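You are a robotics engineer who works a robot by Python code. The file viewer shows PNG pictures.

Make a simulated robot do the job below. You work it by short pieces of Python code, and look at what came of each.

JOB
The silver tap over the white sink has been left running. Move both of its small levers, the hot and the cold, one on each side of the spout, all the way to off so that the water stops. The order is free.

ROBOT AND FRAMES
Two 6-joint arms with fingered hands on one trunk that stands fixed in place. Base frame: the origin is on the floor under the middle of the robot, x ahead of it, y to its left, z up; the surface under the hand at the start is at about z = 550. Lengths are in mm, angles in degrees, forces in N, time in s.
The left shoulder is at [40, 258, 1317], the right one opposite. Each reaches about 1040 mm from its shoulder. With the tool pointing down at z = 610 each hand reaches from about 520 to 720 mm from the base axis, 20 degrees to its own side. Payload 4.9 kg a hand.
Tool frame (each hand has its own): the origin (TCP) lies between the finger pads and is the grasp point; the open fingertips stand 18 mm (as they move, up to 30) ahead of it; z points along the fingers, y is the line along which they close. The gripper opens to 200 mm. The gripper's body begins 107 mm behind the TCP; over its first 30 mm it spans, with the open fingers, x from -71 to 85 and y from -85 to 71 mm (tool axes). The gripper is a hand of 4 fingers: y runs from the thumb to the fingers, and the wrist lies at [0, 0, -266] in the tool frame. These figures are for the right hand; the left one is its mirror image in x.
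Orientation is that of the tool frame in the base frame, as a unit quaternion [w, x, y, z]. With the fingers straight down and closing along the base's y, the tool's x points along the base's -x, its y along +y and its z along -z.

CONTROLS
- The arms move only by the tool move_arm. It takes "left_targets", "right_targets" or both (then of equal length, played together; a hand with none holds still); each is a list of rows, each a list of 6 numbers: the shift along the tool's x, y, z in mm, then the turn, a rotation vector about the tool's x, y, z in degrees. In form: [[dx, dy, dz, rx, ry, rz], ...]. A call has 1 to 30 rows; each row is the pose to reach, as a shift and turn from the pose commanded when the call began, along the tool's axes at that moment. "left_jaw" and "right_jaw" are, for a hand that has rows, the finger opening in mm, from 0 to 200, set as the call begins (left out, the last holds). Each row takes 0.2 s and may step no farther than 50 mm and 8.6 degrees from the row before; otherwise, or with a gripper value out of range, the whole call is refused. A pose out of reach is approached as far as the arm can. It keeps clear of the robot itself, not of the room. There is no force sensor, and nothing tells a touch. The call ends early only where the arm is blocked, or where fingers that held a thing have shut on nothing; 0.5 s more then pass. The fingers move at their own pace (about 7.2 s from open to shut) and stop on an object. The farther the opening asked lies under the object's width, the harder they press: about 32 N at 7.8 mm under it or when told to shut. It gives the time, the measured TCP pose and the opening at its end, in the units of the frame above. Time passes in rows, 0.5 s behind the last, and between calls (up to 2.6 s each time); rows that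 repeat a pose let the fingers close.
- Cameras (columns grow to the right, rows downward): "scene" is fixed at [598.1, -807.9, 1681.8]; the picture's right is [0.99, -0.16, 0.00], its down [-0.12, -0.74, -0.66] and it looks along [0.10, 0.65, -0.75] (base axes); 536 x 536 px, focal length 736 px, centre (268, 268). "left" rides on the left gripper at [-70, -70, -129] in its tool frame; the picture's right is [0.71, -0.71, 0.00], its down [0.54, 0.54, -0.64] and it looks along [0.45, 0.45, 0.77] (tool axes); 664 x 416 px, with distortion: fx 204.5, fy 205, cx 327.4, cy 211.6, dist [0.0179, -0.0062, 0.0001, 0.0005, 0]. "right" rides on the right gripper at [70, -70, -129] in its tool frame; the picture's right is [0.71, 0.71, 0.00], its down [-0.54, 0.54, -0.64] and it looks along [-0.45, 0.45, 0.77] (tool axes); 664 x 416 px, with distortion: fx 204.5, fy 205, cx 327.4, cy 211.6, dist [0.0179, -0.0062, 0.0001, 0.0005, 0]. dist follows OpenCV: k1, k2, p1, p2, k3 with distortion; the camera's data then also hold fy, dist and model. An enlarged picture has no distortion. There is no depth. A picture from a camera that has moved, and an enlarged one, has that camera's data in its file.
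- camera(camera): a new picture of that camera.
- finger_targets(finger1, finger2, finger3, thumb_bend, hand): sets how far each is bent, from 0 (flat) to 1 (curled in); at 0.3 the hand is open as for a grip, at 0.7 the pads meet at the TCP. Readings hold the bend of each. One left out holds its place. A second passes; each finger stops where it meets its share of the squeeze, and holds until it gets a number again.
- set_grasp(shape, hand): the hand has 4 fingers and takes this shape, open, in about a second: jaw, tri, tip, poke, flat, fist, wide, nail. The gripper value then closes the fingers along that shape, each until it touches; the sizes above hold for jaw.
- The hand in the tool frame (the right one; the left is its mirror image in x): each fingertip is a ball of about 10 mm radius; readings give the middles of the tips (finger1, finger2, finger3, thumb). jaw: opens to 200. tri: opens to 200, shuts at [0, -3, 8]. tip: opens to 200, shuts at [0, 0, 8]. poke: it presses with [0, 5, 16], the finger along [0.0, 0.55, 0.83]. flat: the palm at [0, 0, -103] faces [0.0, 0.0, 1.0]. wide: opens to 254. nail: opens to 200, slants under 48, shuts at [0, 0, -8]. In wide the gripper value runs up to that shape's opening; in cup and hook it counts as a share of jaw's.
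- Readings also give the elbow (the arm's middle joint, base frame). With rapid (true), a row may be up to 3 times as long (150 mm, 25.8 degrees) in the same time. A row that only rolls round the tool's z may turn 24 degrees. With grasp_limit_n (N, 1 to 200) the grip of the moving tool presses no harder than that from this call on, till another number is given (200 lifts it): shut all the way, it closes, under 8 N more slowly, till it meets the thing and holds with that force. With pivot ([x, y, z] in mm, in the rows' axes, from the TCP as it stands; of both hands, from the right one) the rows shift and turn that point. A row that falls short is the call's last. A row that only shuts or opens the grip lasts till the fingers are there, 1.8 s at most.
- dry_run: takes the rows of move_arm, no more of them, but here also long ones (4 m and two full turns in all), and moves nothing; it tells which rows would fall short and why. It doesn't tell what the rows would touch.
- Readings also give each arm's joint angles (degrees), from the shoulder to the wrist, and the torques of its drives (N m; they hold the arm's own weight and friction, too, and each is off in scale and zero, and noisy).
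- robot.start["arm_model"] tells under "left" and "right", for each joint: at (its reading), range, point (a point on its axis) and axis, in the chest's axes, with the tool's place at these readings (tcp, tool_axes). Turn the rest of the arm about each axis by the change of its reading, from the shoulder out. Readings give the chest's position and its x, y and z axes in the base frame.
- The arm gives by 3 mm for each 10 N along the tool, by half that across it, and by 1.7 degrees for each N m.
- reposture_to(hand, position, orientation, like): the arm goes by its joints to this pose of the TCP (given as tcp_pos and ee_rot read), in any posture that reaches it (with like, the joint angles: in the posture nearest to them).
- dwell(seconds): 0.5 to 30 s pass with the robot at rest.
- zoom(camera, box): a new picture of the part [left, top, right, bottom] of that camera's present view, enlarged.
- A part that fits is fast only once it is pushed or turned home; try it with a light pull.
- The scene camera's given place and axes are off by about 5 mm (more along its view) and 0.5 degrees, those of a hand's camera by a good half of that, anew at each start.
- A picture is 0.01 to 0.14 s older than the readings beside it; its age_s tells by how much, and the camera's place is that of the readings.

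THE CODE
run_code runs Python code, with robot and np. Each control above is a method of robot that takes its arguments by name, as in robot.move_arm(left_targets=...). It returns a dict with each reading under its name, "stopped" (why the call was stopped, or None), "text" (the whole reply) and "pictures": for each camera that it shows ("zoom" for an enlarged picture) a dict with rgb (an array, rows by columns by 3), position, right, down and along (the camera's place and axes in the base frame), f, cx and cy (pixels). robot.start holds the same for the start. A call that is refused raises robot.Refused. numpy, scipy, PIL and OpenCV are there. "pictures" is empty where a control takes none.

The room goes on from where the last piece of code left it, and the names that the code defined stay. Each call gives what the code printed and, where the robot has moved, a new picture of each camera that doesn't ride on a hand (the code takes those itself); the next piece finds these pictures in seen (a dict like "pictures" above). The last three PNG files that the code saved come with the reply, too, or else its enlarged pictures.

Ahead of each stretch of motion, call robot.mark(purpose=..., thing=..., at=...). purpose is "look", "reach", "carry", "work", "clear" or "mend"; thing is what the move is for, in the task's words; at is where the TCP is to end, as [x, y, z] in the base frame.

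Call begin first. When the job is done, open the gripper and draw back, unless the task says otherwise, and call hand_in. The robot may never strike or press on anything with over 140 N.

Request:
begin()

```text
The code runs in /workdir/runs/start0.
t: 0.0
left_tcp_pos: [736.8, 56.5, 1103.9]
left_ee_rot: [0.0, 0.183, 0.983, 0.0]
left_grip_width: 199.7
left_shape: jaw
left_bend: [0.3, 0.3, 0.3, 0.3]
left_fingertips: [[-109.6, -0.2, 7.8], [0.2, 110.1, 8.2], [109.1, 0.1, 7.8], [0.3, -109.7, 8.1]]
left_joint angles: [67.4, -18.1, 0.0, 49.9, 66.4, -163.9, 156.2]
left_joint torques: [32.02, -5.58, 1.35, 8.28, -0.35, 0.92, 0.07]
left_elbow: [379.3, 141.8, 1211.7]
right_tcp_pos: [486.4, -554.1, 1171.9]
right_ee_rot: [0.0, 0.183, 0.983, 0.001]
right_grip_width: 199.9
right_shape: jaw
right_bend: [0.3, 0.3, 0.3, 0.3]
right_fingertips: [[108.8, 0.3, 8.0], [0.5, 109.3, 8.5], [-108.7, -0.5, 7.0], [-0.1, -110.8, 7.6]]
right_joint angles: [-6.3, 119.5, 0.0, 99.4, -90.2, 94.8, 90.9]
right_joint torques: [15.18, 17.92, 0.47, -4.55, 0.03, 0.04, -0.16]
right_elbow: [92.1, -586.1, 1494.8]
chest position: [-0.3, -0.4, 1316.7]
chest axes: [[1.0, 0.0, 0.0], [0.0, 1.0, 0.0], [0.0, 0.0, 1.0]]
at 0 s; pictures: scene
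```

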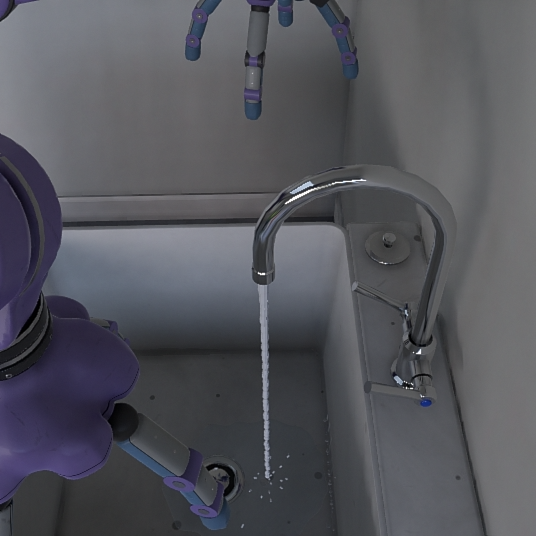

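```python
from PIL import Image
import json
print({k:(v if k not in('pictures','text') else None) for k,v in robot.start.items()})
def save(p,name,scale=1):
    im=Image.fromarray(np.asarray(p['rgb']).astype(np.uint8))
    if scale!=1: im=im.resize((int(im.width*scale),int(im.height*scale)),Image.LANCZOS)
    im.save(name)
def meta(p): return {k:v for k,v in p.items() if k!='rgb'}
z=robot.zoom(camera='scene',box=[330,260,480,430])
Z0=z['pictures']['zoom'];print(meta(Z0),Z0['rgb'].shape)
save(Z0,'z0.png')
L0=robot.camera(camera='left')['pictures']['left'];R0=robot.camera(camera='right')['pictures']['right']
save(L0,'l0.png',1.5);save(R0,'r0.png',1.5)
print(meta(L0),meta(R0))
```

```text
{'stopped': None, 'text': None, 't': 0.0, 'left_tcp_pos': [736.8, 56.5, 1103.9], 'left_ee_rot': [0.0, 0.183, 0.983, 0.0], 'left_grip_width': 199.7, 'left_shape': 'jaw', 'left_bend': [0.3, 0.3, 0.3, 0.3], 'left_fingertips': [[-109.6, -0.2, 7.8], [0.2, 110.1, 8.2], [109.1, 0.1, 7.8], [0.3, -109.7, 8.1]], 'left_joint angles': [67.4, -18.1, 0.0, 49.9, 66.4, -163.9, 156.2], 'left_joint torques': [32.02, -5.58, 1.35, 8.28, -0.35, 0.92, 0.07], 'left_elbow': [379.3, 141.8, 1211.7], 'right_tcp_pos': [486.4, -554.1, 1171.9], 'right_ee_rot': [0.0, 0.183, 0.983, 0.001], 'right_grip_width': 199.9, 'right_shape': 'jaw', 'right_bend': [0.3, 0.3, 0.3, 0.3], 'right_fingertips': [[108.8, 0.3, 8.0], [0.5, 109.3, 8.5], [-108.7, -0.5, 7.0], [-0.1, -110.8, 7.6]], 'right_joint angles': [-6.3, 119.5, 0.0, 99.4, -90.2, 94.8, 90.9], 'right_joint torques': [15.18, 17.92, 0.47, -4.55, 0.03, 0.04, -0.16], 'right_elbow': [92.1, -586.1, 1494.8], 'chest position': [-0.3, -0.4, 1316.7], 'chest axes': [[1.0, 0.0, 0.0], [0.0, 1.0, 0.0], [0.0, 0.0, 1.0]], 'pictures': None, 'arm_model': {'left': {'at': [67.39, -18.08, 0.0, 49.88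, 66.4, -163.87, 156.21], 'range': [[-66.0, 170.0], [-23.0, 147.0], [0.0, 0.0], [2.0, 144.0], [-164.0, 164.0], [-164.0, 164.0], [-172.0, 172.0]], 'point': [[40.0, 181.6, 0.0], [40.0, 258.1, 0.0], [138.2, 223.4, -40.9], [380.1, 142.3, -106.1], [503.4, 109.1, -74.9], [735.9, 55.0, 52.3], [735.9, 55.0, -2.7]], 'axis': [[0.0, -1.0, 0.0], [0.3845, 0.0, 0.9231], [0.0, 0.0, 0.0], [-0.2864, -0.9506, 0.1193], [-0.8595, 0.2, -0.4703], [-0.8651, -0.0413, 0.4999], [-0.0003, -0.0002, 1.0]], 'slides': [False, False, False, False, False, False, False], 'tcp': [736.0, 55.0, -213.4], 'tool_axes': [[-0.9332, 0.3593, -0.0002], [0.3593, 0.9332, 0.0002], [0.0003, 0.0002, -1.0]]}, 'right': {'at': [-6.26, 119.53, 0.0, 99.43, -90.24, 94.76, 90.88], 'range': [[-66.0, 170.0], [-23.0, 147.0], [0.0, 0.0], [2.0, 144.0], [-164.0, 164.0], [-164.0, 164.0], [-172.0, 172.0]], 'point': [[40.0, -181.7, 0.0], [40.0, -258.1, 0.0], [46.0, -355.5, 54.8], [92.6, -582.8, 179.2], [223.4, -592.8, 170.6], [486.3, -554.2, 119.8], [486.3, -554.2, 64.8]], 'axis': [[0.0, -1.0, 0.0], [-0.994, 0.0, 0.109], [0.0, 0.0, 0.0], [0.0948, 0.4929, 0.8649], [0.9718, 0.1426, -0.1878], [0.2987, 0.8128, -0.5001], [0.0, 0.0, -1.0]], 'slides': [False, False, False, False, False, False, False], 'tcp': [486.3, -554.2, -145.9], 'tool_axes': [[-0.9332, 0.3593, 0.0], [0.3593, 0.9332, 0.0], [0.0, 0.0, -1.0]]}}}
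{'position': array([ 598.1, -807.9, 1681.8]), 'right': array([ 0.9875, -0.1576,  0.    ]), 'down': array([-0.1187, -0.7436, -0.658 ]), 'along': array([ 0.1037,  0.6498, -0.753 ]), 'f': 2321.6, 'cx': -164.0, 'cy': 25.2, 'age_s': 0.039} (536, 536, 3)
{'position': array([ 776.5,  -34.3, 1233. ]), 'right': array([-9.138e-01, -4.063e-01, -9.000e-04]), 'down': array([-0.3118,  0.6997,  0.6428]), 'along': array([-0.2605,  0.5875, -0.7661]), 'f': 204.5, 'cx': 327.4, 'cy': 211.6, 'fy': 205.0, 'dist': array([ 0.0179, -0.0062,  0.0001,  0.0005,  0.    ]), 'model': 'radial', 'age_s': 0.038} {'position': array([ 397.1, -593.8, 1299.3]), 'right': array([-4.058e-01,  9.139e-01,  1.000e-04]), 'down': array([0.7013, 0.3113, 0.6414]), 'along': array([ 0.5862,  0.2604, -0.7672]), 'f': 204.5, 'cx': 327.4, 'cy': 211.6, 'fy': 205.0, 'dist': array([ 0.0179, -0.0062,  0.0001,  0.0005,  0.    ]), 'model': 'radial', 'age_s': 0.046}
at 0 s; pictures: z0.png, l0.png, r0.png
```

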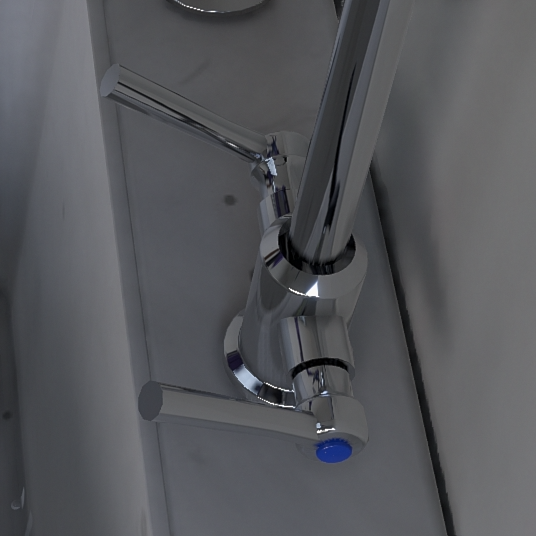

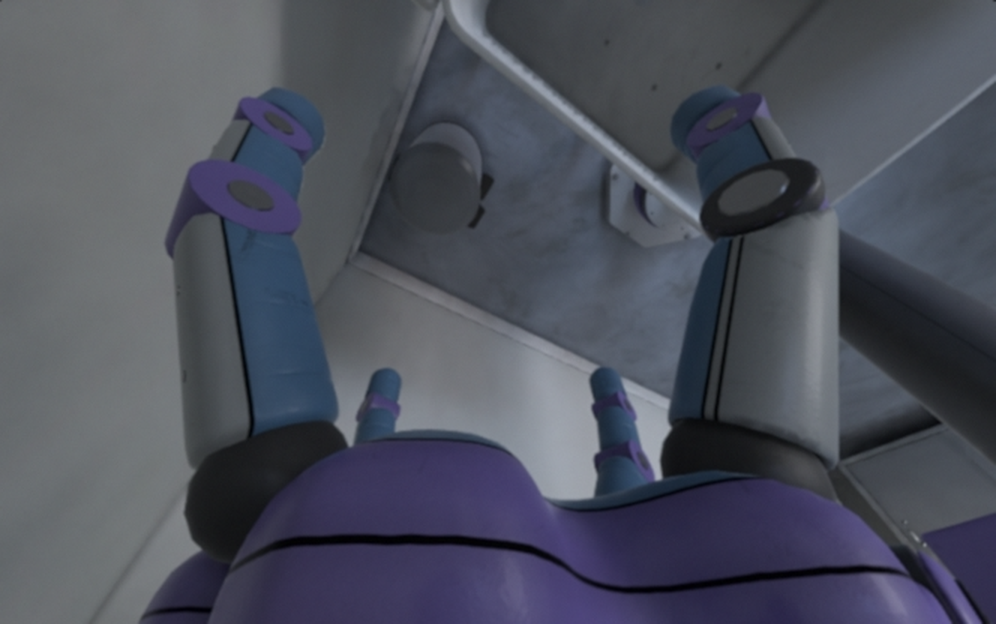

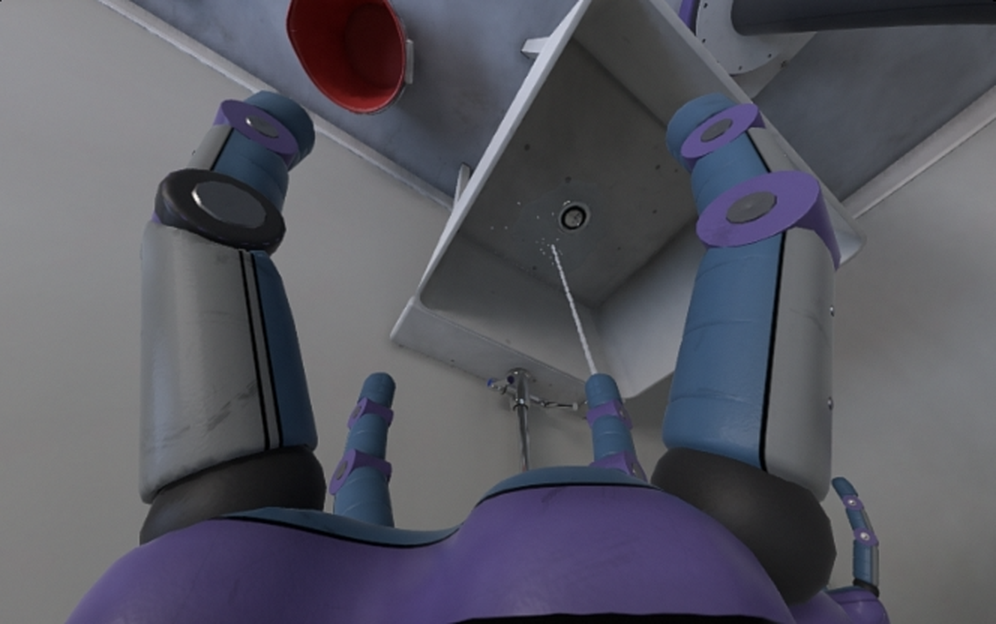

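```python
z=robot.zoom(camera='right',box=[310,225,400,295])
RZ0=z['pictures']['zoom'];print(meta(RZ0),RZ0['rgb'].shape)
save(RZ0,'rz0.png',1.5)
ZA=robot.zoom(camera='scene',box=[355,335,445,425])['pictures']['zoom'];save(ZA,'za.png',1.5);print(meta(ZA))
ZB=robot.zoom(camera='scene',box=[345,265,435,355])['pictures']['zoom'];save(ZB,'zb.png',1.5);print(meta(ZB))
```

```text
{'position': array([ 397.1, -593.8, 1299.3]), 'right': array([-4.058e-01,  9.139e-01,  1.000e-04]), 'down': array([0.7013, 0.3113, 0.6414]), 'along': array([ 0.5862,  0.2604, -0.7672]), 'f': 1219.0, 'cx': 167.8, 'cy': -79.4, 'age_s': 0.046} (415, 664, 3)
{'position': array([ 598.1, -807.9, 1681.8]), 'right': array([ 0.9875, -0.1576,  0.    ]), 'down': array([-0.1187, -0.7436, -0.658 ]), 'along': array([ 0.1037,  0.6498, -0.753 ]), 'f': 4385.2, 'cx': -518.1, 'cy': -399.0, 'age_s': 0.039}
{'position': array([ 598.1, -807.9, 1681.8]), 'right': array([ 0.9875, -0.1576,  0.    ]), 'down': array([-0.1187, -0.7436, -0.658 ]), 'along': array([ 0.1037,  0.6498, -0.753 ]), 'f': 4385.2, 'cx': -458.6, 'cy': 17.9, 'age_s': 0.039}
at 0 s; pictures: rz0.png, za.png, zb.png
```

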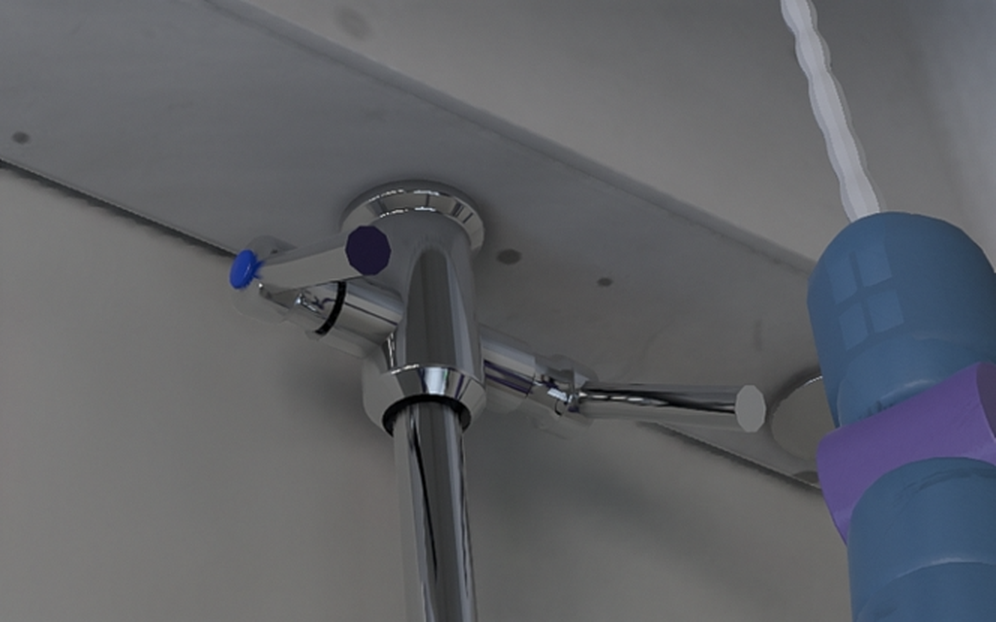

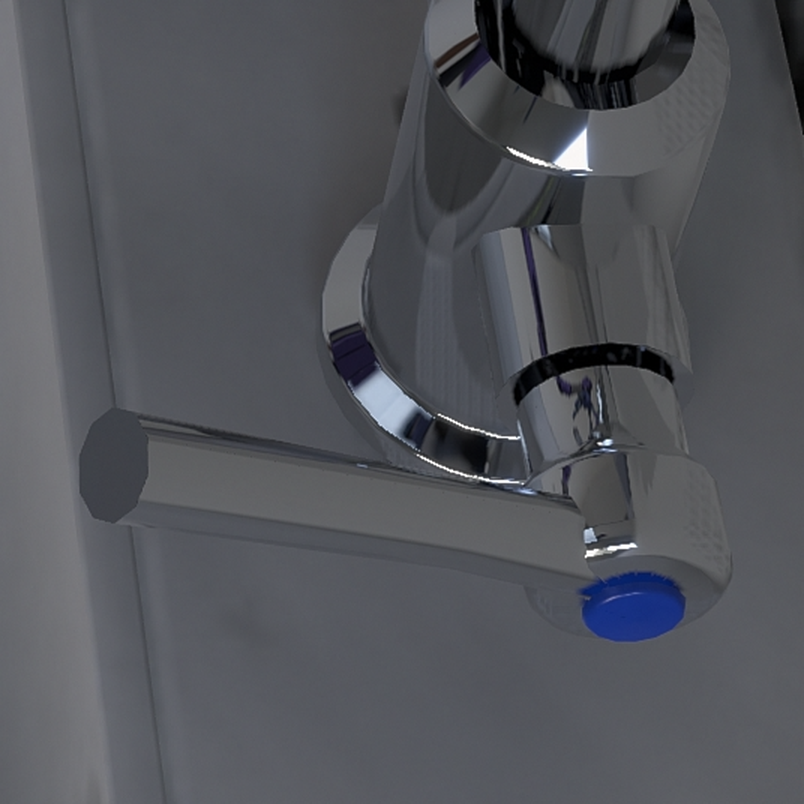

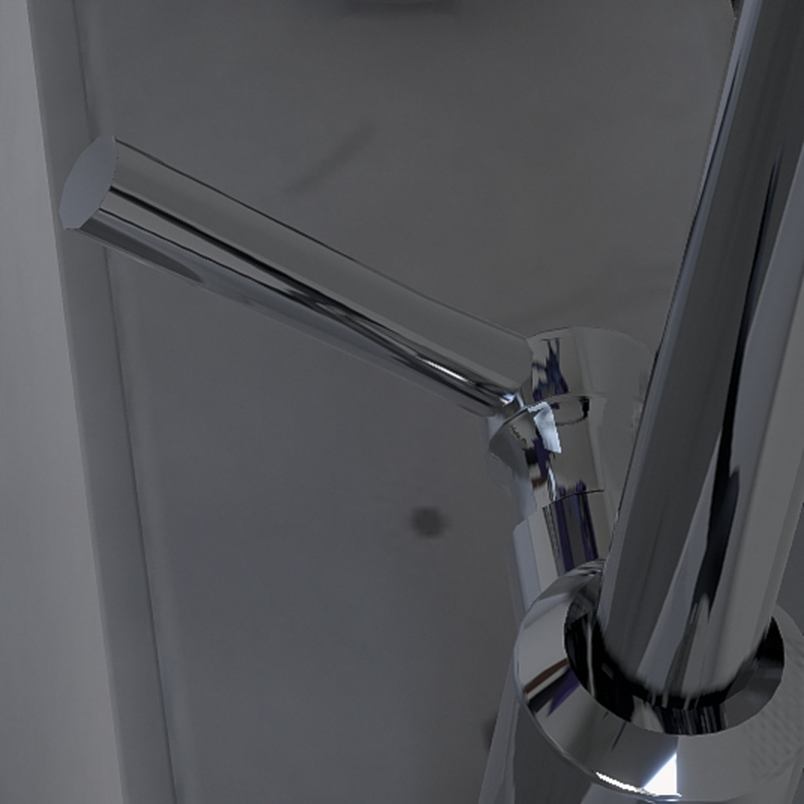

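```python
def ray(p,u,v,s=1.5):
    u=u/s;v=v/s
    x=(u-p['cx'])/p['f'];y=(v-p['cy'])/p.get('fy',p['f'])
    if 'dist' in p and p['dist'] is not None:
        import cv2
        K=np.array([[p['f'],0,p['cx']],[0,p['fy'],p['cy']],[0,0,1]])
        x,y=cv2.undistortPoints(np.array([[[u,v]]],float),K,np.array(p['dist']))[0,0]
    d=np.array(p['along'])+x*np.array(p['right'])+y*np.array(p['down'])
    return np.array(p['position'],float),d/np.linalg.norm(d)
def tri(*rays):
    A=np.zeros((3,3));b=np.zeros(3)
    for o,d in rays:
        M=np.eye(3)-np.outer(d,d);A+=M;b+=M@o
    X=np.linalg.solve(A,b)
    return X.round(1),[round(float(np.linalg.norm(np.cross(X-o,d))),1) for o,d in rays]
def proj(p,X,s=1):
    d=np.array(X)-p['position'];z=d@p['along']
    return np.array([p['cx']+p['f']*(d@p['right'])/z,p['cy']+p.get('fy',p['f'])*(d@p['down'])/z])*s
print('cold tip',tri(ray(ZA,114,465),ray(RZ0,368,250)))
print('blue cap',tri(ray(ZA,634,612),ray(RZ0,242,269)))
print('hot tip',tri(ray(ZB,89,183),ray(RZ0,750,408)))
print('spot',tri(ray(ZB,428,522),ray(RZ0,604,282)))
print('cold root',tri(ray(ZA,590,545),ray(RZ0,272,274)))
print('hot root',tri(ray(ZB,510,375),ray(RZ0,585,401)))
print('collar top',tri(ray(ZA,585,22),ray(RZ0,427,415)))
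print('base',tri(ray(ZA,490,335),ray(RZ0,414,228)))
S0=robot.start['pictures']['scene']
print('water bottom',tri(ray(S0,267,477,1),ray(R0,554,246)))
print('drain',tri(ray(S0,219,479,1),ray(R0,574,216)))
```

```text
cold tip (array([ 783.3, -380.3,  950.5]), [4.2, 4.2])
blue cap (array([ 857.2, -389.1,  908. ]), [4.7, 4.7])
hot tip (array([ 805.3, -229. ,  950.2]), [4.0, 4.0])
spot (array([ 867.6, -230.4,  856.1]), [4.9, 4.9])
cold root (array([ 853.9, -379.1,  909.4]), [4.9, 4.9])
hot root (array([ 867.6, -248.2,  915.1]), [5.2, 5.2])
collar top (array([ 868.5, -314.5,  938.1]), [4.7, 4.7])
base (array([ 867. , -313.8,  858.1]), [5.2, 5.2])
water bottom (array([ 680.8, -278.6,  539.9]), [3.8, 3.8])
drain (array([ 601.3, -254.7,  498.9]), [7.9, 7.9])
at 0 s; pictures: none, as the robot has not moved
```

```python
from scipy.spatial.transform import Rotation as Rot
from PIL import ImageDraw
def Rq(q): return Rot.from_quat([q[1],q[2],q[3],q[0]]).as_matrix()
def tips(r,h): return np.array(r[h+'_tcp_pos'])+np.array(r[h+'_fingertips'])@Rq(r[h+'_ee_rot']).T
st=robot.start
TL=tips(st,'left');TR=tips(st,'right');print(TL,TR)
print([proj(S0,t).round(1) for t in TL],[proj(S0,t).round(1) for t in TR])
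def overlay(p,pts,name,s=1.5,rad=10,gain=1.0):
    im=Image.fromarray(np.clip(np.asarray(p['rgb'])*gain,0,255).astype(np.uint8));im=im.resize((int(im.width*s),int(im.height*s)),Image.LANCZOS)
    d=ImageDraw.Draw(im)
    for X in pts:
        zz=(np.array(X)-p['position'])@p['along']
        if zz<=0: continue
        u,v=proj(p,X,s);r=p['f']*rad/zz*s
        d.ellipse([u-r,v-r,u+r,v+r],outline=(255,255,0));d.line([u-3,v,u+3,v],fill=(255,0,0));d.line([u,v-3,u,v+3],fill=(255,0,0))
    im.save(name)
ZL=robot.zoom(camera='scene',box=[180,0,365,185])['pictures']['zoom'];overlay(ZL,TL,'zl.png',2,gain=1.5)
ZR=robot.zoom(camera='scene',box=[160,446,250,536])['pictures']['zoom'];overlay(ZR,TR,'zr.png',1.5,gain=1.5)
RZ1=robot.zoom(camera='right',box=[110,30,560,312])['pictures']['zoom'];overlay(RZ1,TR,'rz1.png',2,gain=1.5)
```

```text
[[ 838.98560961   16.872974   1096.1       ]
 [ 776.23375209  159.29605632 1095.7       ]
 [ 635.04490817   95.85379634 1096.1       ]
 [ 697.0436875   -45.74292453 1095.8       ]] [[ 384.99970313 -514.65186786 1163.94043554]
 [ 525.26903596 -451.92588882 1163.61513134]
 [ 587.64051585 -593.6692509  1164.85923779]
 [ 446.62386877 -657.49801636 1164.08209764]]
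[array([347.3,  79.5]), array([283.9,  28. ]), array([192.4,  60.4]), array([250.6, 118. ])] [array([-70.4, 463.1]), array([114.5, 369.8]), array([206.4, 522.2]), array([ -2.4, 653.1])]
at 0 s; pictures: zl.png, zr.png, rz1.png
```

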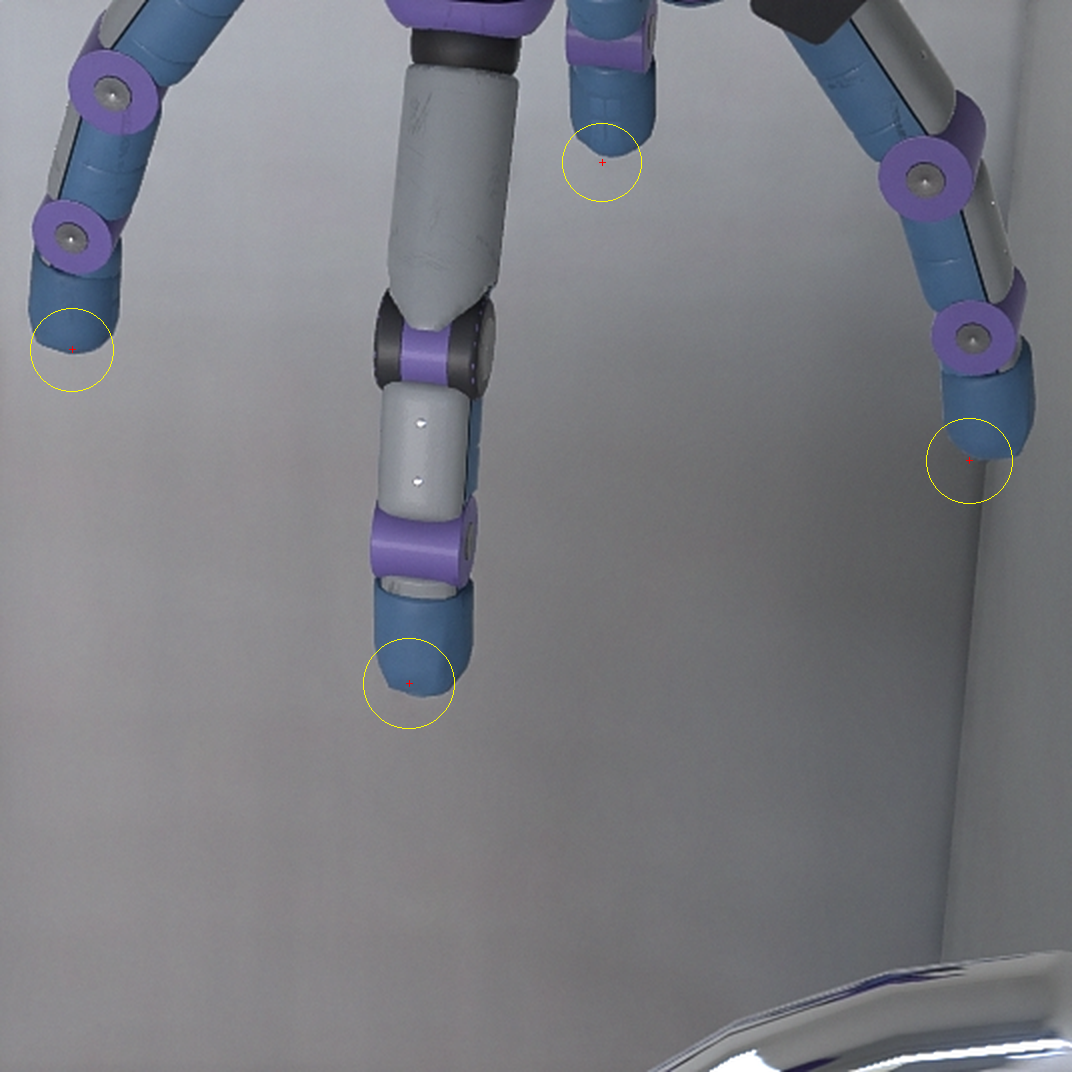

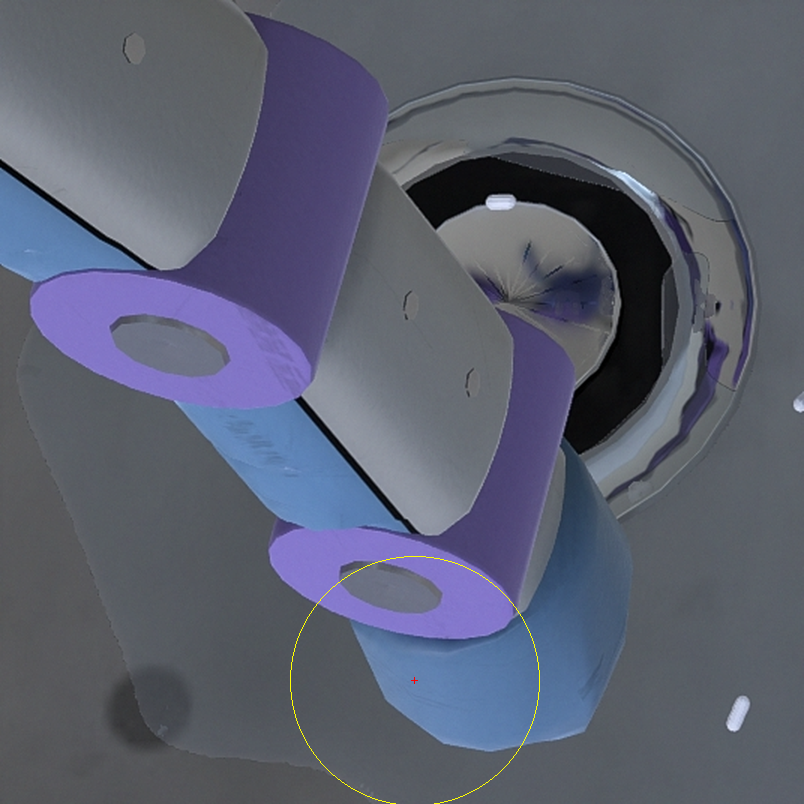

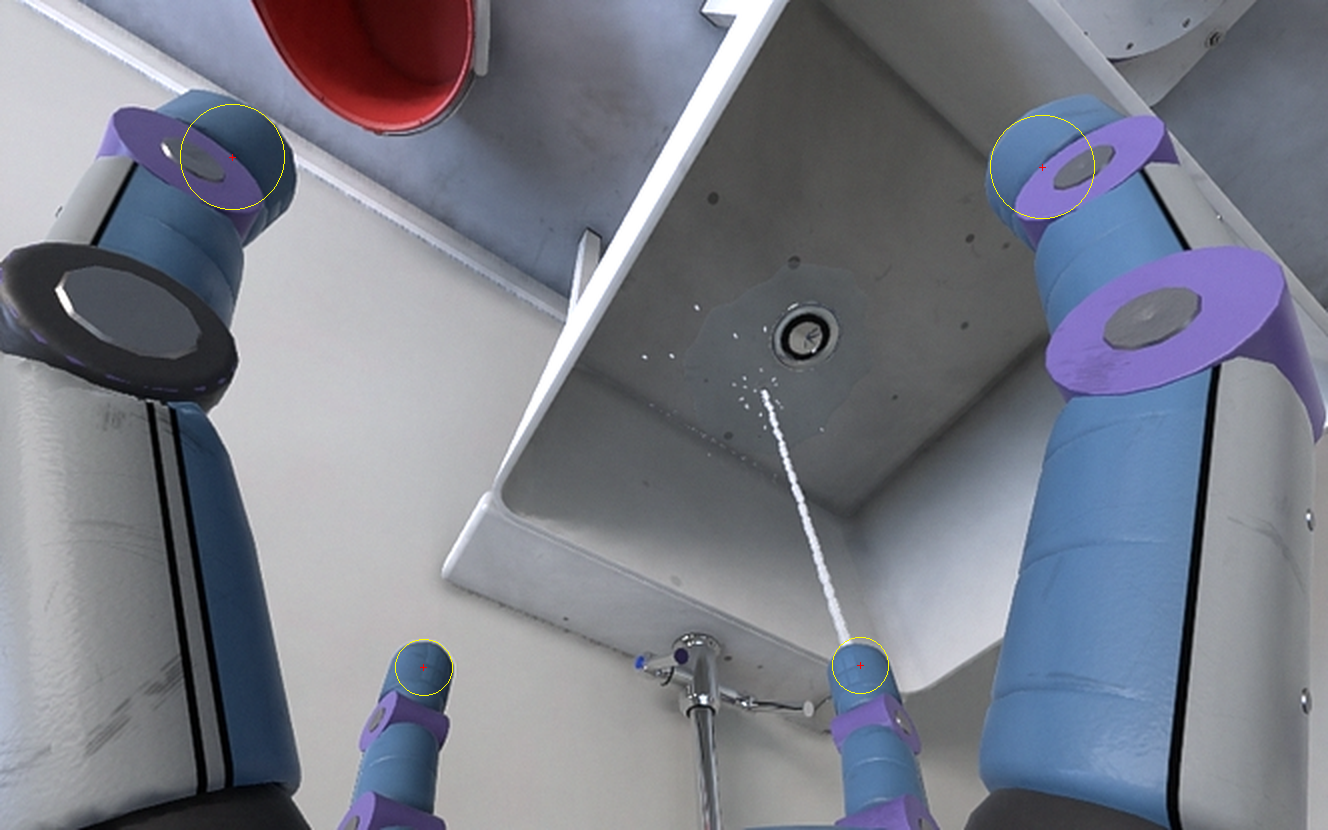

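```python
from scipy.optimize import least_squares
def corr(p,c):
    # c: rotation (deg) and shift (mm) in the camera's own axes
    B=np.array([p['right'],p['down'],p['along']]).T
    B2=B@Rot.from_rotvec(np.radians(c[:3])).as_matrix()
    q=dict(p);q['right'],q['down'],q['along']=B2.T;q['position']=np.array(p['position'])+B@c[3:6]
    return q
pairs={'coldtip':((ZA,114,465),(RZ0,368,250)),'blue':((ZA,634,612),(RZ0,242,269)),'hottip':((ZB,89,183),(RZ0,750,408)),'spot':((ZB,428,522),(RZ0,604,282)),
 'drain':((ZR,505,303),(RZ1,808*.75,338*.75))}
known_s=[(ZL,2,TL[0],982,420),(ZL,2,TL[1],612,119),(ZL,2,TL[2],79,312),(ZL,2,TL[3],423,650),(ZR,1.5,TR[2],478,625)]
known_r=[(RZ1,2,TR[1],859,670),(RZ1,2,TR[2],425,668)]
def res(x):
    cs,cr=x[:6],x[6:12];r=[]
    r+=list(cs/np.array([.4,.4,.4,4,4,7]));r+=list(cr/np.array([.3,.3,.3,2.5,2.5,3.5]))
    for a,b in pairs.values():
        o1,d1=ray(corr(a[0],cs),a[1],a[2]);o2,d2=ray(corr(b[0],cr),b[1],b[2])
        n=np.cross(d1,d2);n/=np.linalg.norm(n);r.append((o1-o2)@n/0.7)
    for K,c in((known_s,cs),(known_r,cr)):
        for p,s,X,u,v in K:
            o,d=ray(corr(p,c),u,v,s);r+=list(np.cross(X-o,d)/1.5)
    return np.array(r)
sol=least_squares(res,np.zeros(12));CS,CR=sol.x[:6],sol.x[6:];print(sol.x.round(2),res(sol.x).round(1))
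def T2(a,b): return tri(ray(corr(a[0],CS),*a[1:]),ray(corr(b[0],CR),*b[1:]))
for k,(a,b) in pairs.items(): print(k,T2(a,b))
print('cold root',T2((ZA,590,545),(RZ0,272,274)))
print('hot root',T2((ZB,510,375),(RZ0,585,401)))
print('collar',T2((ZA,585,22),(RZ0,427,415)))
print('base',T2((ZA,490,335),(RZ0,414,228)))
print('water',T2((S0,267,477,1),(R0,554,246)))
def onz(r,z): o,d=r;return (o+d*(z-o[2])/d[2]).round(1)
zd=T2(*pairs['spot'])[0][2]
Sc=corr(S0,CS)
for uv in [(485,535),(450,370),(421,226),(345,225),(381,535),(60,226)]: print(uv,onz(ray(Sc,*uv,1),zd))
for uv in [(445,578),(620,657),(497,510),(905,692),(785,0),(1050,0),(1160,115)]: print(uv,onz(ray(corr(RZ1,CR),*uv,2),zd))
```

```text
[-0.35 -0.1   0.39 -2.55  2.21  1.71 -0.05  0.14 -0.32 -0.22 -0.91 -1.01] [-0.9 -0.3  1.  -0.6  0.6  0.2 -0.2  0.5 -1.1 -0.1 -0.4 -0.3 -0.4 -0.1
  0.3 -0.4  0.3 -0.3  0.1 -0.   0.4 -0.2 -0.2  0.3  0.1  0.2 -0.6 -0.
 -0.1 -0.3 -0.2 -0.1  0.4 -0.3  0.1  0.2  0.   0.4]
coldtip (array([ 775.5, -386.1,  954.4]), [0.1, 0.1])
blue (array([ 848.4, -394.7,  912.2]), [0.0, 0.0])
hottip (array([ 796.9, -236.9,  953.8]), [0.1, 0.1])
spot (array([ 858. , -238.7,  861.1]), [0.2, 0.2])
drain (array([ 590.6, -275.2,  540.4]), [0.1, 0.1])
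cold root (array([ 845.1, -384.9,  913.5]), [0.3, 0.3])
hot root (array([ 858.5, -255.7,  918.9]), [0.6, 0.6])
collar (array([ 859.6, -321. ,  941.7]), [0.1, 0.1])
base (array([ 857.6, -320.8,  863. ]), [0.4, 0.4])
water (array([ 672. , -289.5,  554.6]), [0.8, 0.8])
(485, 535) [ 880.  -539.2  861.1]
(450, 370) [ 911.2 -324.2  861.1]
(421, 226) [951.1 -65.4 861.1]
(345, 225) [836.2 -43.7 861.1]
(381, 535) [ 765.6 -520.2  861.1]
(60, 226) [401.4  27.8 861.1]
(445, 578) [ 866.  -600.5  861.1]
(620, 657) [ 908.3 -392.1  861.1]
(497, 510) [ 760.4 -576.3  861.1]
(905, 692) [827.8 -54.2 861.1]
(785, 0) [ 355.3 -528.8  861.1]
(1050, 0) [ 296.3 -398.   861.1]
(1160, 115) [ 307.3 -296.9  861.1]
at 0 s; pictures: none, as the robot has not moved
```

```python
AM=st['arm_model'];CH=np.array([0,0,1317.])
def fk(h,q):
    m=AM[h];R=np.eye(3);t=np.zeros(3);pts=[]
    for i in range(7):
        p=np.array(m['point'][i]);ax=np.array(m['axis'][i]);pts.append(R@p+t+CH)
        if np.linalg.norm(ax)<.5: continue
        Ri=Rot.from_rotvec(ax/np.linalg.norm(ax)*np.radians(q[i]-m['at'][i])).as_matrix()
        t=t+R@(p-Ri@p);R=R@Ri
    return R@np.array(m['tcp'])+t+CH,R@np.array(m['tool_axes']).T,pts
def ik(h,P,Rt,q0):
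    idx=[0,1,3,4,5,6];rg=np.array(AM[h]['range'])[idx]
    def f(x):
        q=np.zeros(7);q[idx]=x;p,R,_=fk(h,q)
        return np.r_[p-P,300*Rot.from_matrix(R@Rt.T).as_rotvec()]
    s=least_squares(f,np.clip(np.array(q0)[idx],rg[:,0]+1e-3,rg[:,1]-1e-3),bounds=(rg[:,0],rg[:,1]))
    q=np.zeros(7);q[idx]=s.x;return q,np.linalg.norm(s.fun)
yaw=np.radians(9.0);N=np.array([np.cos(yaw),-np.sin(yaw),0]);A=np.array([np.sin(yaw),np.cos(yaw),0]);Zu=np.array([0,0,1.])
C=np.array([858.5,-321,912.])
def W(n,a,z): return C+n*N+a*A+z*Zu
def loc(X): d=np.array(X)-C;return np.array([d@N,d@A,d[2]]).round(1)
def ori(psi,pitch,roll):
    # psi: heading left of N; pitch down; roll: tool y from 'up' toward left
    ps,pi_,ro=np.radians([psi,pitch,roll]);h=np.cos(ps)*N+np.sin(ps)*A;l=np.cross(Zu,h)
    z=np.cos(pi_)*h-np.sin(pi_)*Zu;up=np.sin(pi_)*h+np.cos(pi_)*Zu
    y=np.cos(ro)*up+np.sin(ro)*l
    return np.array([np.cross(y,z),y,z]).T
def tipat(el,a,r=68,off=16.5):
    e=np.radians(el);return W(-r*np.cos(e)-off*np.sin(e),a,r*np.sin(e)-off*np.cos(e))
PK=np.array([0,5,16.])
from scipy.spatial.transform import Slerp
def trace(h,P0,R0_,P1,R1,q,n=12):
    sl=Slerp([0,1],Rot.from_matrix([R0_,R1]));out=[]
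    for s in np.linspace(0,1,n+1)[1:]:
        q,e=ik(h,P0+(P1-P0)*s,sl(s).as_matrix(),q);out.append(np.r_[q,e])
    return np.array(out)
np.set_printoptions(suppress=True,linewidth=150,precision=2)
for h,sg,opts in(('right',-1,[(38,30,40),(35,30,20)]),('left',1,[(-38,30,-40),(-42,30,0),(-45,30,30),(-50,20,60)])):
    for o in opts:
        R1=ori(*o);P1=tipat(20,sg*70)-R1@PK
        R0_=Rq(st[h+'_ee_rot'])
        tr=trace(h,np.array(st[h+'_tcp_pos']),R0_,P1,R1,st[h+'_joint angles'],8)
        th=R1@np.array([0,.55,.83])
        print(h,o,'turn',np.degrees(Rot.from_matrix(R1@R0_.T).magnitude()).round(),'thumb',np.array([th@N,th@A,th[2]]));print(tr.round())
        q,e=ik(h,tipat(95,sg*70)-R1@PK,R1,tr[-1,:7]);print('end',q.round(),round(e,1),'elbow',fk(h,q)[2][3].round(),'wrist',fk(h,q)[2][5].round())
```

```text
right (38, 30, 40) turn 60.0 thumb [ 0.51  0.85 -0.05]
[[-10. 119.   0. 100. -83.  81.  96.   0.]
 [-14. 119.   0. 101. -76.  66. 100.   0.]
 [-21. 121.   0. 101. -66.  50. 102.   0.]
 [-29. 125.   0. 100. -49.  33.  97.   0.]
 [-38. 130.   0.  97. -11.  20.  70.   0.]
 [-49. 136.   0.  93.  49.  21.  15.   0.]
 [-60. 143.   0.  88.  77.  34. -13.   0.]
 [-66. 147.   0.  85.  89.  44. -26.  23.]]
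end [-65. 147.   0.  76.  76.  45. -11.] 34.4 elbow [ 338. -461. 1419.] wrist [ 596. -533. 1123.]
right (35, 30, 20) turn 64.0 thumb [0.69 0.71 0.03]
[[-10. 119.   0. 100. -82.  81.  98.   0.]
 [-15. 120.   0. 100. -73.  67. 103.   0.]
 [-22. 121.   0.  99. -62.  51. 106.   0.]
 [-29. 125.   0.  99. -45.  35. 103.   0.]
 [-39. 130.   0.  97.  -9.  21.  81.   0.]
 [-49. 136.   0.  94.  49.  21.  31.   0.]
 [-59. 143.   0.  89.  81.  33.   2.   0.]
 [-66. 147.   0.  86.  94.  43.  -9.  22.]]
end [-64. 147.   0.  78.  82.  43.   6.] 35.9 elbow [ 336. -461. 1425.] wrist [ 589. -523. 1122.]
left (-38, 30, -40) turn 159.0 thumb [ 0.51 -0.85 -0.05]
[[  62.  -23.    0.   55.   39. -144.  121.   10.]
 [  60.  -23.    0.   55.   28. -127.   92.   52.]
 [  54.  -23.    0.   59.   22. -111.   64.   84.]
 [  47.  -23.    0.   64.   20.  -96.   34.  102.]
 [  41.  -23.    0.   66.   22.  -80.    4.  104.]
 [  37.  -23.    0.   63.   27.  -66.  -26.   93.]
 [  39.  -23.    0.   54.   36.  -56.  -55.   73.]
 [  45.  -23.    0.   39.   47.  -49.  -85.   47.]]
end [ 72. -23.   0.   2.  56. -34. -95.] 27.8 elbow [ 377.  112. 1242.] wrist [ 720.  -43. 1111.]
left (-42, 30, 0) turn 129.0 thumb [ 0.74 -0.66  0.06]
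[[  60.  -23.    0.   58.   42. -145.  126.    1.]
 [  57.  -23.    0.   60.   33. -129.  101.   33.]
 [  52.  -23.    0.   63.   29. -114.   78.   57.]
 [  47.  -23.    0.   65.   27. -100.   54.   72.]
 [  42.  -23.    0.   65.   28.  -86.   30.   76.]
 [  40.  -23.    0.   61.   32.  -72.    6.   70.]
 [  40.  -23.    0.   53.   39.  -61.  -20.   57.]
 [  45.  -23.    0.   39.   49.  -51.  -47.   37.]]
end [ 72. -23.   0.   2.  58. -36. -57.] 17.3 elbow [ 377.  112. 1243.] wrist [ 721.  -43. 1113.]
left (-45, 30, 30) turn 107.0 thumb [ 0.87 -0.48 -0.  ]
[[  60.  -22.    0.   59.   46. -146.  130.    0.]
 [  56.  -23.    0.   62.   37. -130.  108.   20.]
 [  51.  -23.    0.   64.   33. -117.   89.   39.]
 [  47.  -23.    0.   65.   31. -103.   69.   52.]
 [  43.  -23.    0.   64.   32.  -89.   49.   57.]
 [  41.  -23.    0.   60.   35.  -76.   29.   54.]
 [  42.  -23.    0.   52.   41.  -64.    7.   45.]
 [  46.  -23.    0.   38.   50.  -53.  -18.   30.]]
end [ 72. -23.   0.   2.  60. -38. -28.] 9.8 elbow [ 377.  112. 1244.] wrist [ 721.  -43. 1115.]
left (-50, 20, 60) turn 94.0 thumb [ 0.93 -0.36 -0.03]
[[  60.  -21.    0.   60.   49. -146.  133.    0.]
 [  53.  -23.    0.   66.   39. -130.  115.    7.]
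 [  48.  -23.    0.   69.   36. -116.   98.   22.]
 [  43.  -23.    0.   70.   35. -102.   81.   31.]
 [  39.  -23.    0.   68.   37.  -87.   63.   33.]
 [  37.  -23.    0.   64.   41.  -74.   44.   29.]
 [  37.  -23.    0.   55.   49.  -61.   23.   19.]
 [  41.  -23.    0.   41.   63.  -51.   -3.    3.]]
end [ 65. -22.   0.  10.  76. -42. -15.] 0.2 elbow [ 368.  121. 1200.] wrist [ 718.  -25. 1075.]
at 0 s; pictures: none, as the robot has not moved
```

```python
PK=np.array([0,0,8.])
def margin(h,q):
    rg=np.array(AM[h]['range']);m=np.minimum(q-rg[:,0],rg[:,1]-q);m[2]=99;return m.min()
for h,sg,psis,pits in(('right',-1,[45,50,55,60],[20,25,30,35,40]),('left',1,[-50,-55,-60,-65],[10,15,20,25])):
    for ps in psis:
      for pt in pits:
        roll=68.9-(ps-9)
        R1=ori(ps,pt,roll);P1=tipat(20,sg*66,64,28)-R1@PK
        R0_=Rq(st[h+'_ee_rot'])
        tr=trace(h,np.array(st[h+'_tcp_pos']),R0_,P1,R1,st[h+'_joint angles'],8)
        q=tr[-1,:7];ms=[]
        for el in(20,45,70,100):
            q,e=ik(h,tipat(el,sg*66,64,28)-R1@PK,R1,q);ms.append(margin(h,q))
        print(h,ps,pt,'patherr',tr[:,7].max().round(1),'minq6',np.abs(tr[:,5]).min().round(),'margins',np.round(ms,1),tr[-1,:7].round(),q.round())
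```

```text
right 45 20 patherr 65.7 minq6 25.0 margins [0. 0. 0. 0.] [-66. 146.   0.  86.  85.  52. -24.] [-66. 147.   0.  76.  77.  55. -13.]
right 45 25 patherr 53.8 minq6 26.0 margins [0. 0. 0. 0.] [-66. 147.   0.  84.  83.  48. -19.] [-66. 147.   0.  75.  73.  52.  -7.]
right 45 30 patherr 44.1 minq6 27.0 margins [0. 0. 0. 0.] [-66. 147.   0.  83.  79.  45. -14.] [-66. 147.   0.  73.  67.  50.  -1.]
right 45 35 patherr 39.1 minq6 28.0 margins [0. 0. 0. 0.] [-66. 147.   0.  81.  74.  42.  -8.] [-65. 147.   0.  73.  62.  47.   5.]
right 45 40 patherr 40.6 minq6 28.0 margins [0. 0. 0. 0.] [-66. 147.   0.  80.  68.  40.  -1.] [-63. 147.   0.  74.  56.  43.  12.]
right 50 20 patherr 72.6 minq6 32.0 margins [0. 0. 0. 0.] [-66. 145.   0.  84.  77.  53. -15.] [-66. 147.   0.  75.  71.  56.  -5.]
right 50 25 patherr 61.0 minq6 32.0 margins [0. 0. 0. 0.] [-66. 146.   0.  82.  75.  49. -11.] [-66. 147.   0.  73.  66.  54.   0.]
right 50 30 patherr 50.7 minq6 33.0 margins [0. 0. 0. 0.] [-66. 147.   0.  81.  71.  46.  -5.] [-66. 147.   0.  71.  61.  53.   6.]
right 50 35 patherr 44.2 minq6 33.0 margins [0. 0. 0. 0.] [-66. 147.   0.  80.  66.  44.   0.] [-66. 147.   0.  70.  56.  51.  11.]
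right 50 40 patherr 43.4 minq6 34.0 margins [0. 0. 0. 0.] [-66. 147.   0.  78.  61.  43.   6.] [-64. 147.   0.  70.  51.  48.  17.]
right 55 20 patherr 80.5 minq6 39.0 margins [0. 0. 0. 0.] [-66. 145.   0.  82.  70.  55.  -7.] [-66. 147.   0.  73.  65.  58.   3.]
right 55 25 patherr 69.1 minq6 39.0 margins [0. 0. 0. 0.] [-66. 146.   0.  81.  67.  51.  -3.] [-66. 147.   0.  71.  60.  57.   7.]
right 55 30 patherr 58.7 minq6 39.0 margins [0. 0. 0. 0.] [-66. 147.   0.  79.  64.  48.   3.] [-66. 147.   0.  70.  56.  55.  12.]
right 55 35 patherr 51.2 minq6 39.0 margins [0. 0. 0. 0.] [-66. 147.   0.  78.  60.  47.   8.] [-66. 147.   0.  68.  51.  54.  16.]
right 55 40 patherr 48.6 minq6 40.0 margins [0. 0. 0. 0.] [-66. 147.   0.  77.  55.  45.  13.] [-66. 147.   0.  67.  46.  53.  21.]
right 60 20 patherr 89.2 minq6 46.0 margins [0. 0. 0. 0.] [-66. 144.   0.  80.  63.  57.   0.] [-66. 147.   0.  71.  59.  61.   9.]
right 60 25 patherr 77.9 minq6 45.0 margins [0. 0. 0. 0.] [-66. 146.   0.  79.  61.  54.   5.] [-66. 147.   0.  70.  55.  59.  13.]
right 60 30 patherr 67.5 minq6 45.0 margins [0. 0. 0. 0.] [-66. 147.   0.  78.  58.  51.  10.] [-66. 147.   0.  68.  51.  58.  17.]
right 60 35 patherr 59.4 minq6 45.0 margins [0. 0. 0. 0.] [-66. 147.   0.  76.  53.  49.  14.] [-66. 147.   0.  67.  46.  57.  21.]
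right 60 40 patherr 55.6 minq6 45.0 margins [0. 0. 0. 0.] [-66. 147.   0.  75.  49.  48.  18.] [-66. 147.   0.  66.  42.  57.  25.]
left -50 10 patherr 0.0 minq6 44.0 margins [1.8 1.  1.1 1.8] [ 47. -21.   0.  23.  93. -44.  34.] [ 61. -21.   0.  10.  96. -42.  34.]
left -50 15 patherr 0.0 minq6 45.0 margins [0.9 0.1 0.3 1.4] [ 45. -22.   0.  30.  77. -45.  48.] [ 63. -22.   0.  10.  86. -41.  43.]
left -50 20 patherr 3.3 minq6 46.0 margins [0.  0.  0.  0.9] [ 45. -23.   0.  33.  65. -46.  60.] [ 65. -22.   0.  10.  75. -41.  53.]
left -50 25 patherr 8.6 minq6 48.0 margins [0.  0.  0.  0.3] [ 48. -23.   0.  31.  59. -48.  67.] [ 67. -23.   0.  10.  66. -42.  63.]
left -55 10 patherr 6.7 minq6 49.0 margins [3.3 3.  3.  2.7] [ 55. -20.   0.  10. 101. -49.  33.] [ 62. -20.   0.  10.  95. -47.  42.]
left -55 15 patherr 0.7 minq6 47.0 margins [2.9 2.1 2.3 2.3] [ 57. -20.   0.  10.  92. -47.  40.] [ 64. -21.   0.  10.  87. -46.  49.]
left -55 20 patherr 0.0 minq6 49.0 margins [1.9 1.2 1.5 1.8] [ 52. -21.   0.  21.  75. -49.  57.] [ 65. -21.   0.  10.  78. -46.  58.]
left -55 25 patherr 0.0 minq6 51.0 margins [1.  0.4 0.8 1.2] [ 52. -22.   0.  25.  65. -51.  67.] [ 67. -22.   0.  10.  69. -47.  66.]
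left -60 10 patherr 19.0 minq6 54.0 margins [4.1 4.  3.8 3.5] [ 56. -19.   0.  10.  99. -54.  41.] [ 63. -19.   0.  10.  95. -52.  49.]
left -60 15 patherr 13.1 minq6 53.0 margins [3.7 3.6 3.4 3.2] [ 58. -19.   0.  10.  92. -53.  47.] [ 64. -20.   0.  10.  87. -51.  56.]
left -60 20 patherr 8.8 minq6 52.0 margins [3.1 3.  2.9 2.6] [ 59. -20.   0.  10.  83. -52.  54.] [ 66. -20.   0.  10.  79. -51.  62.]
left -60 25 patherr 6.4 minq6 52.0 margins [2.4 2.3 2.2 2. ] [ 61. -21.   0.  10.  75. -52.  61.] [ 67. -21.   0.  10.  72. -52.  69.]
left -65 10 patherr 32.0 minq6 59.0 margins [4.8 4.7 4.5 4.3] [ 57. -18.   0.  10.  98. -59.  49.] [ 63. -19.   0.  10.  95. -57.  56.]
left -65 15 patherr 26.2 minq6 57.0 margins [4.3 4.2 4.1 3.9] [ 58. -19.   0.  10.  91. -57.  54.] [ 65. -19.   0.  10.  88. -56.  62.]
left -65 20 patherr 21.9 minq6 57.0 margins [3.8 3.7 3.5 3.3] [ 60. -19.   0.  10.  84. -57.  60.] [ 66. -20.   0.  10.  81. -56.  67.]
left -65 25 patherr 19.1 minq6 56.0 margins [3.1 3.  2.9 2.7] [ 61. -20.   0.  10.  76. -56.  66.] [ 68. -20.   0.  10.  74. -56.  73.]
at 0 s; pictures: none, as the robot has not moved
```

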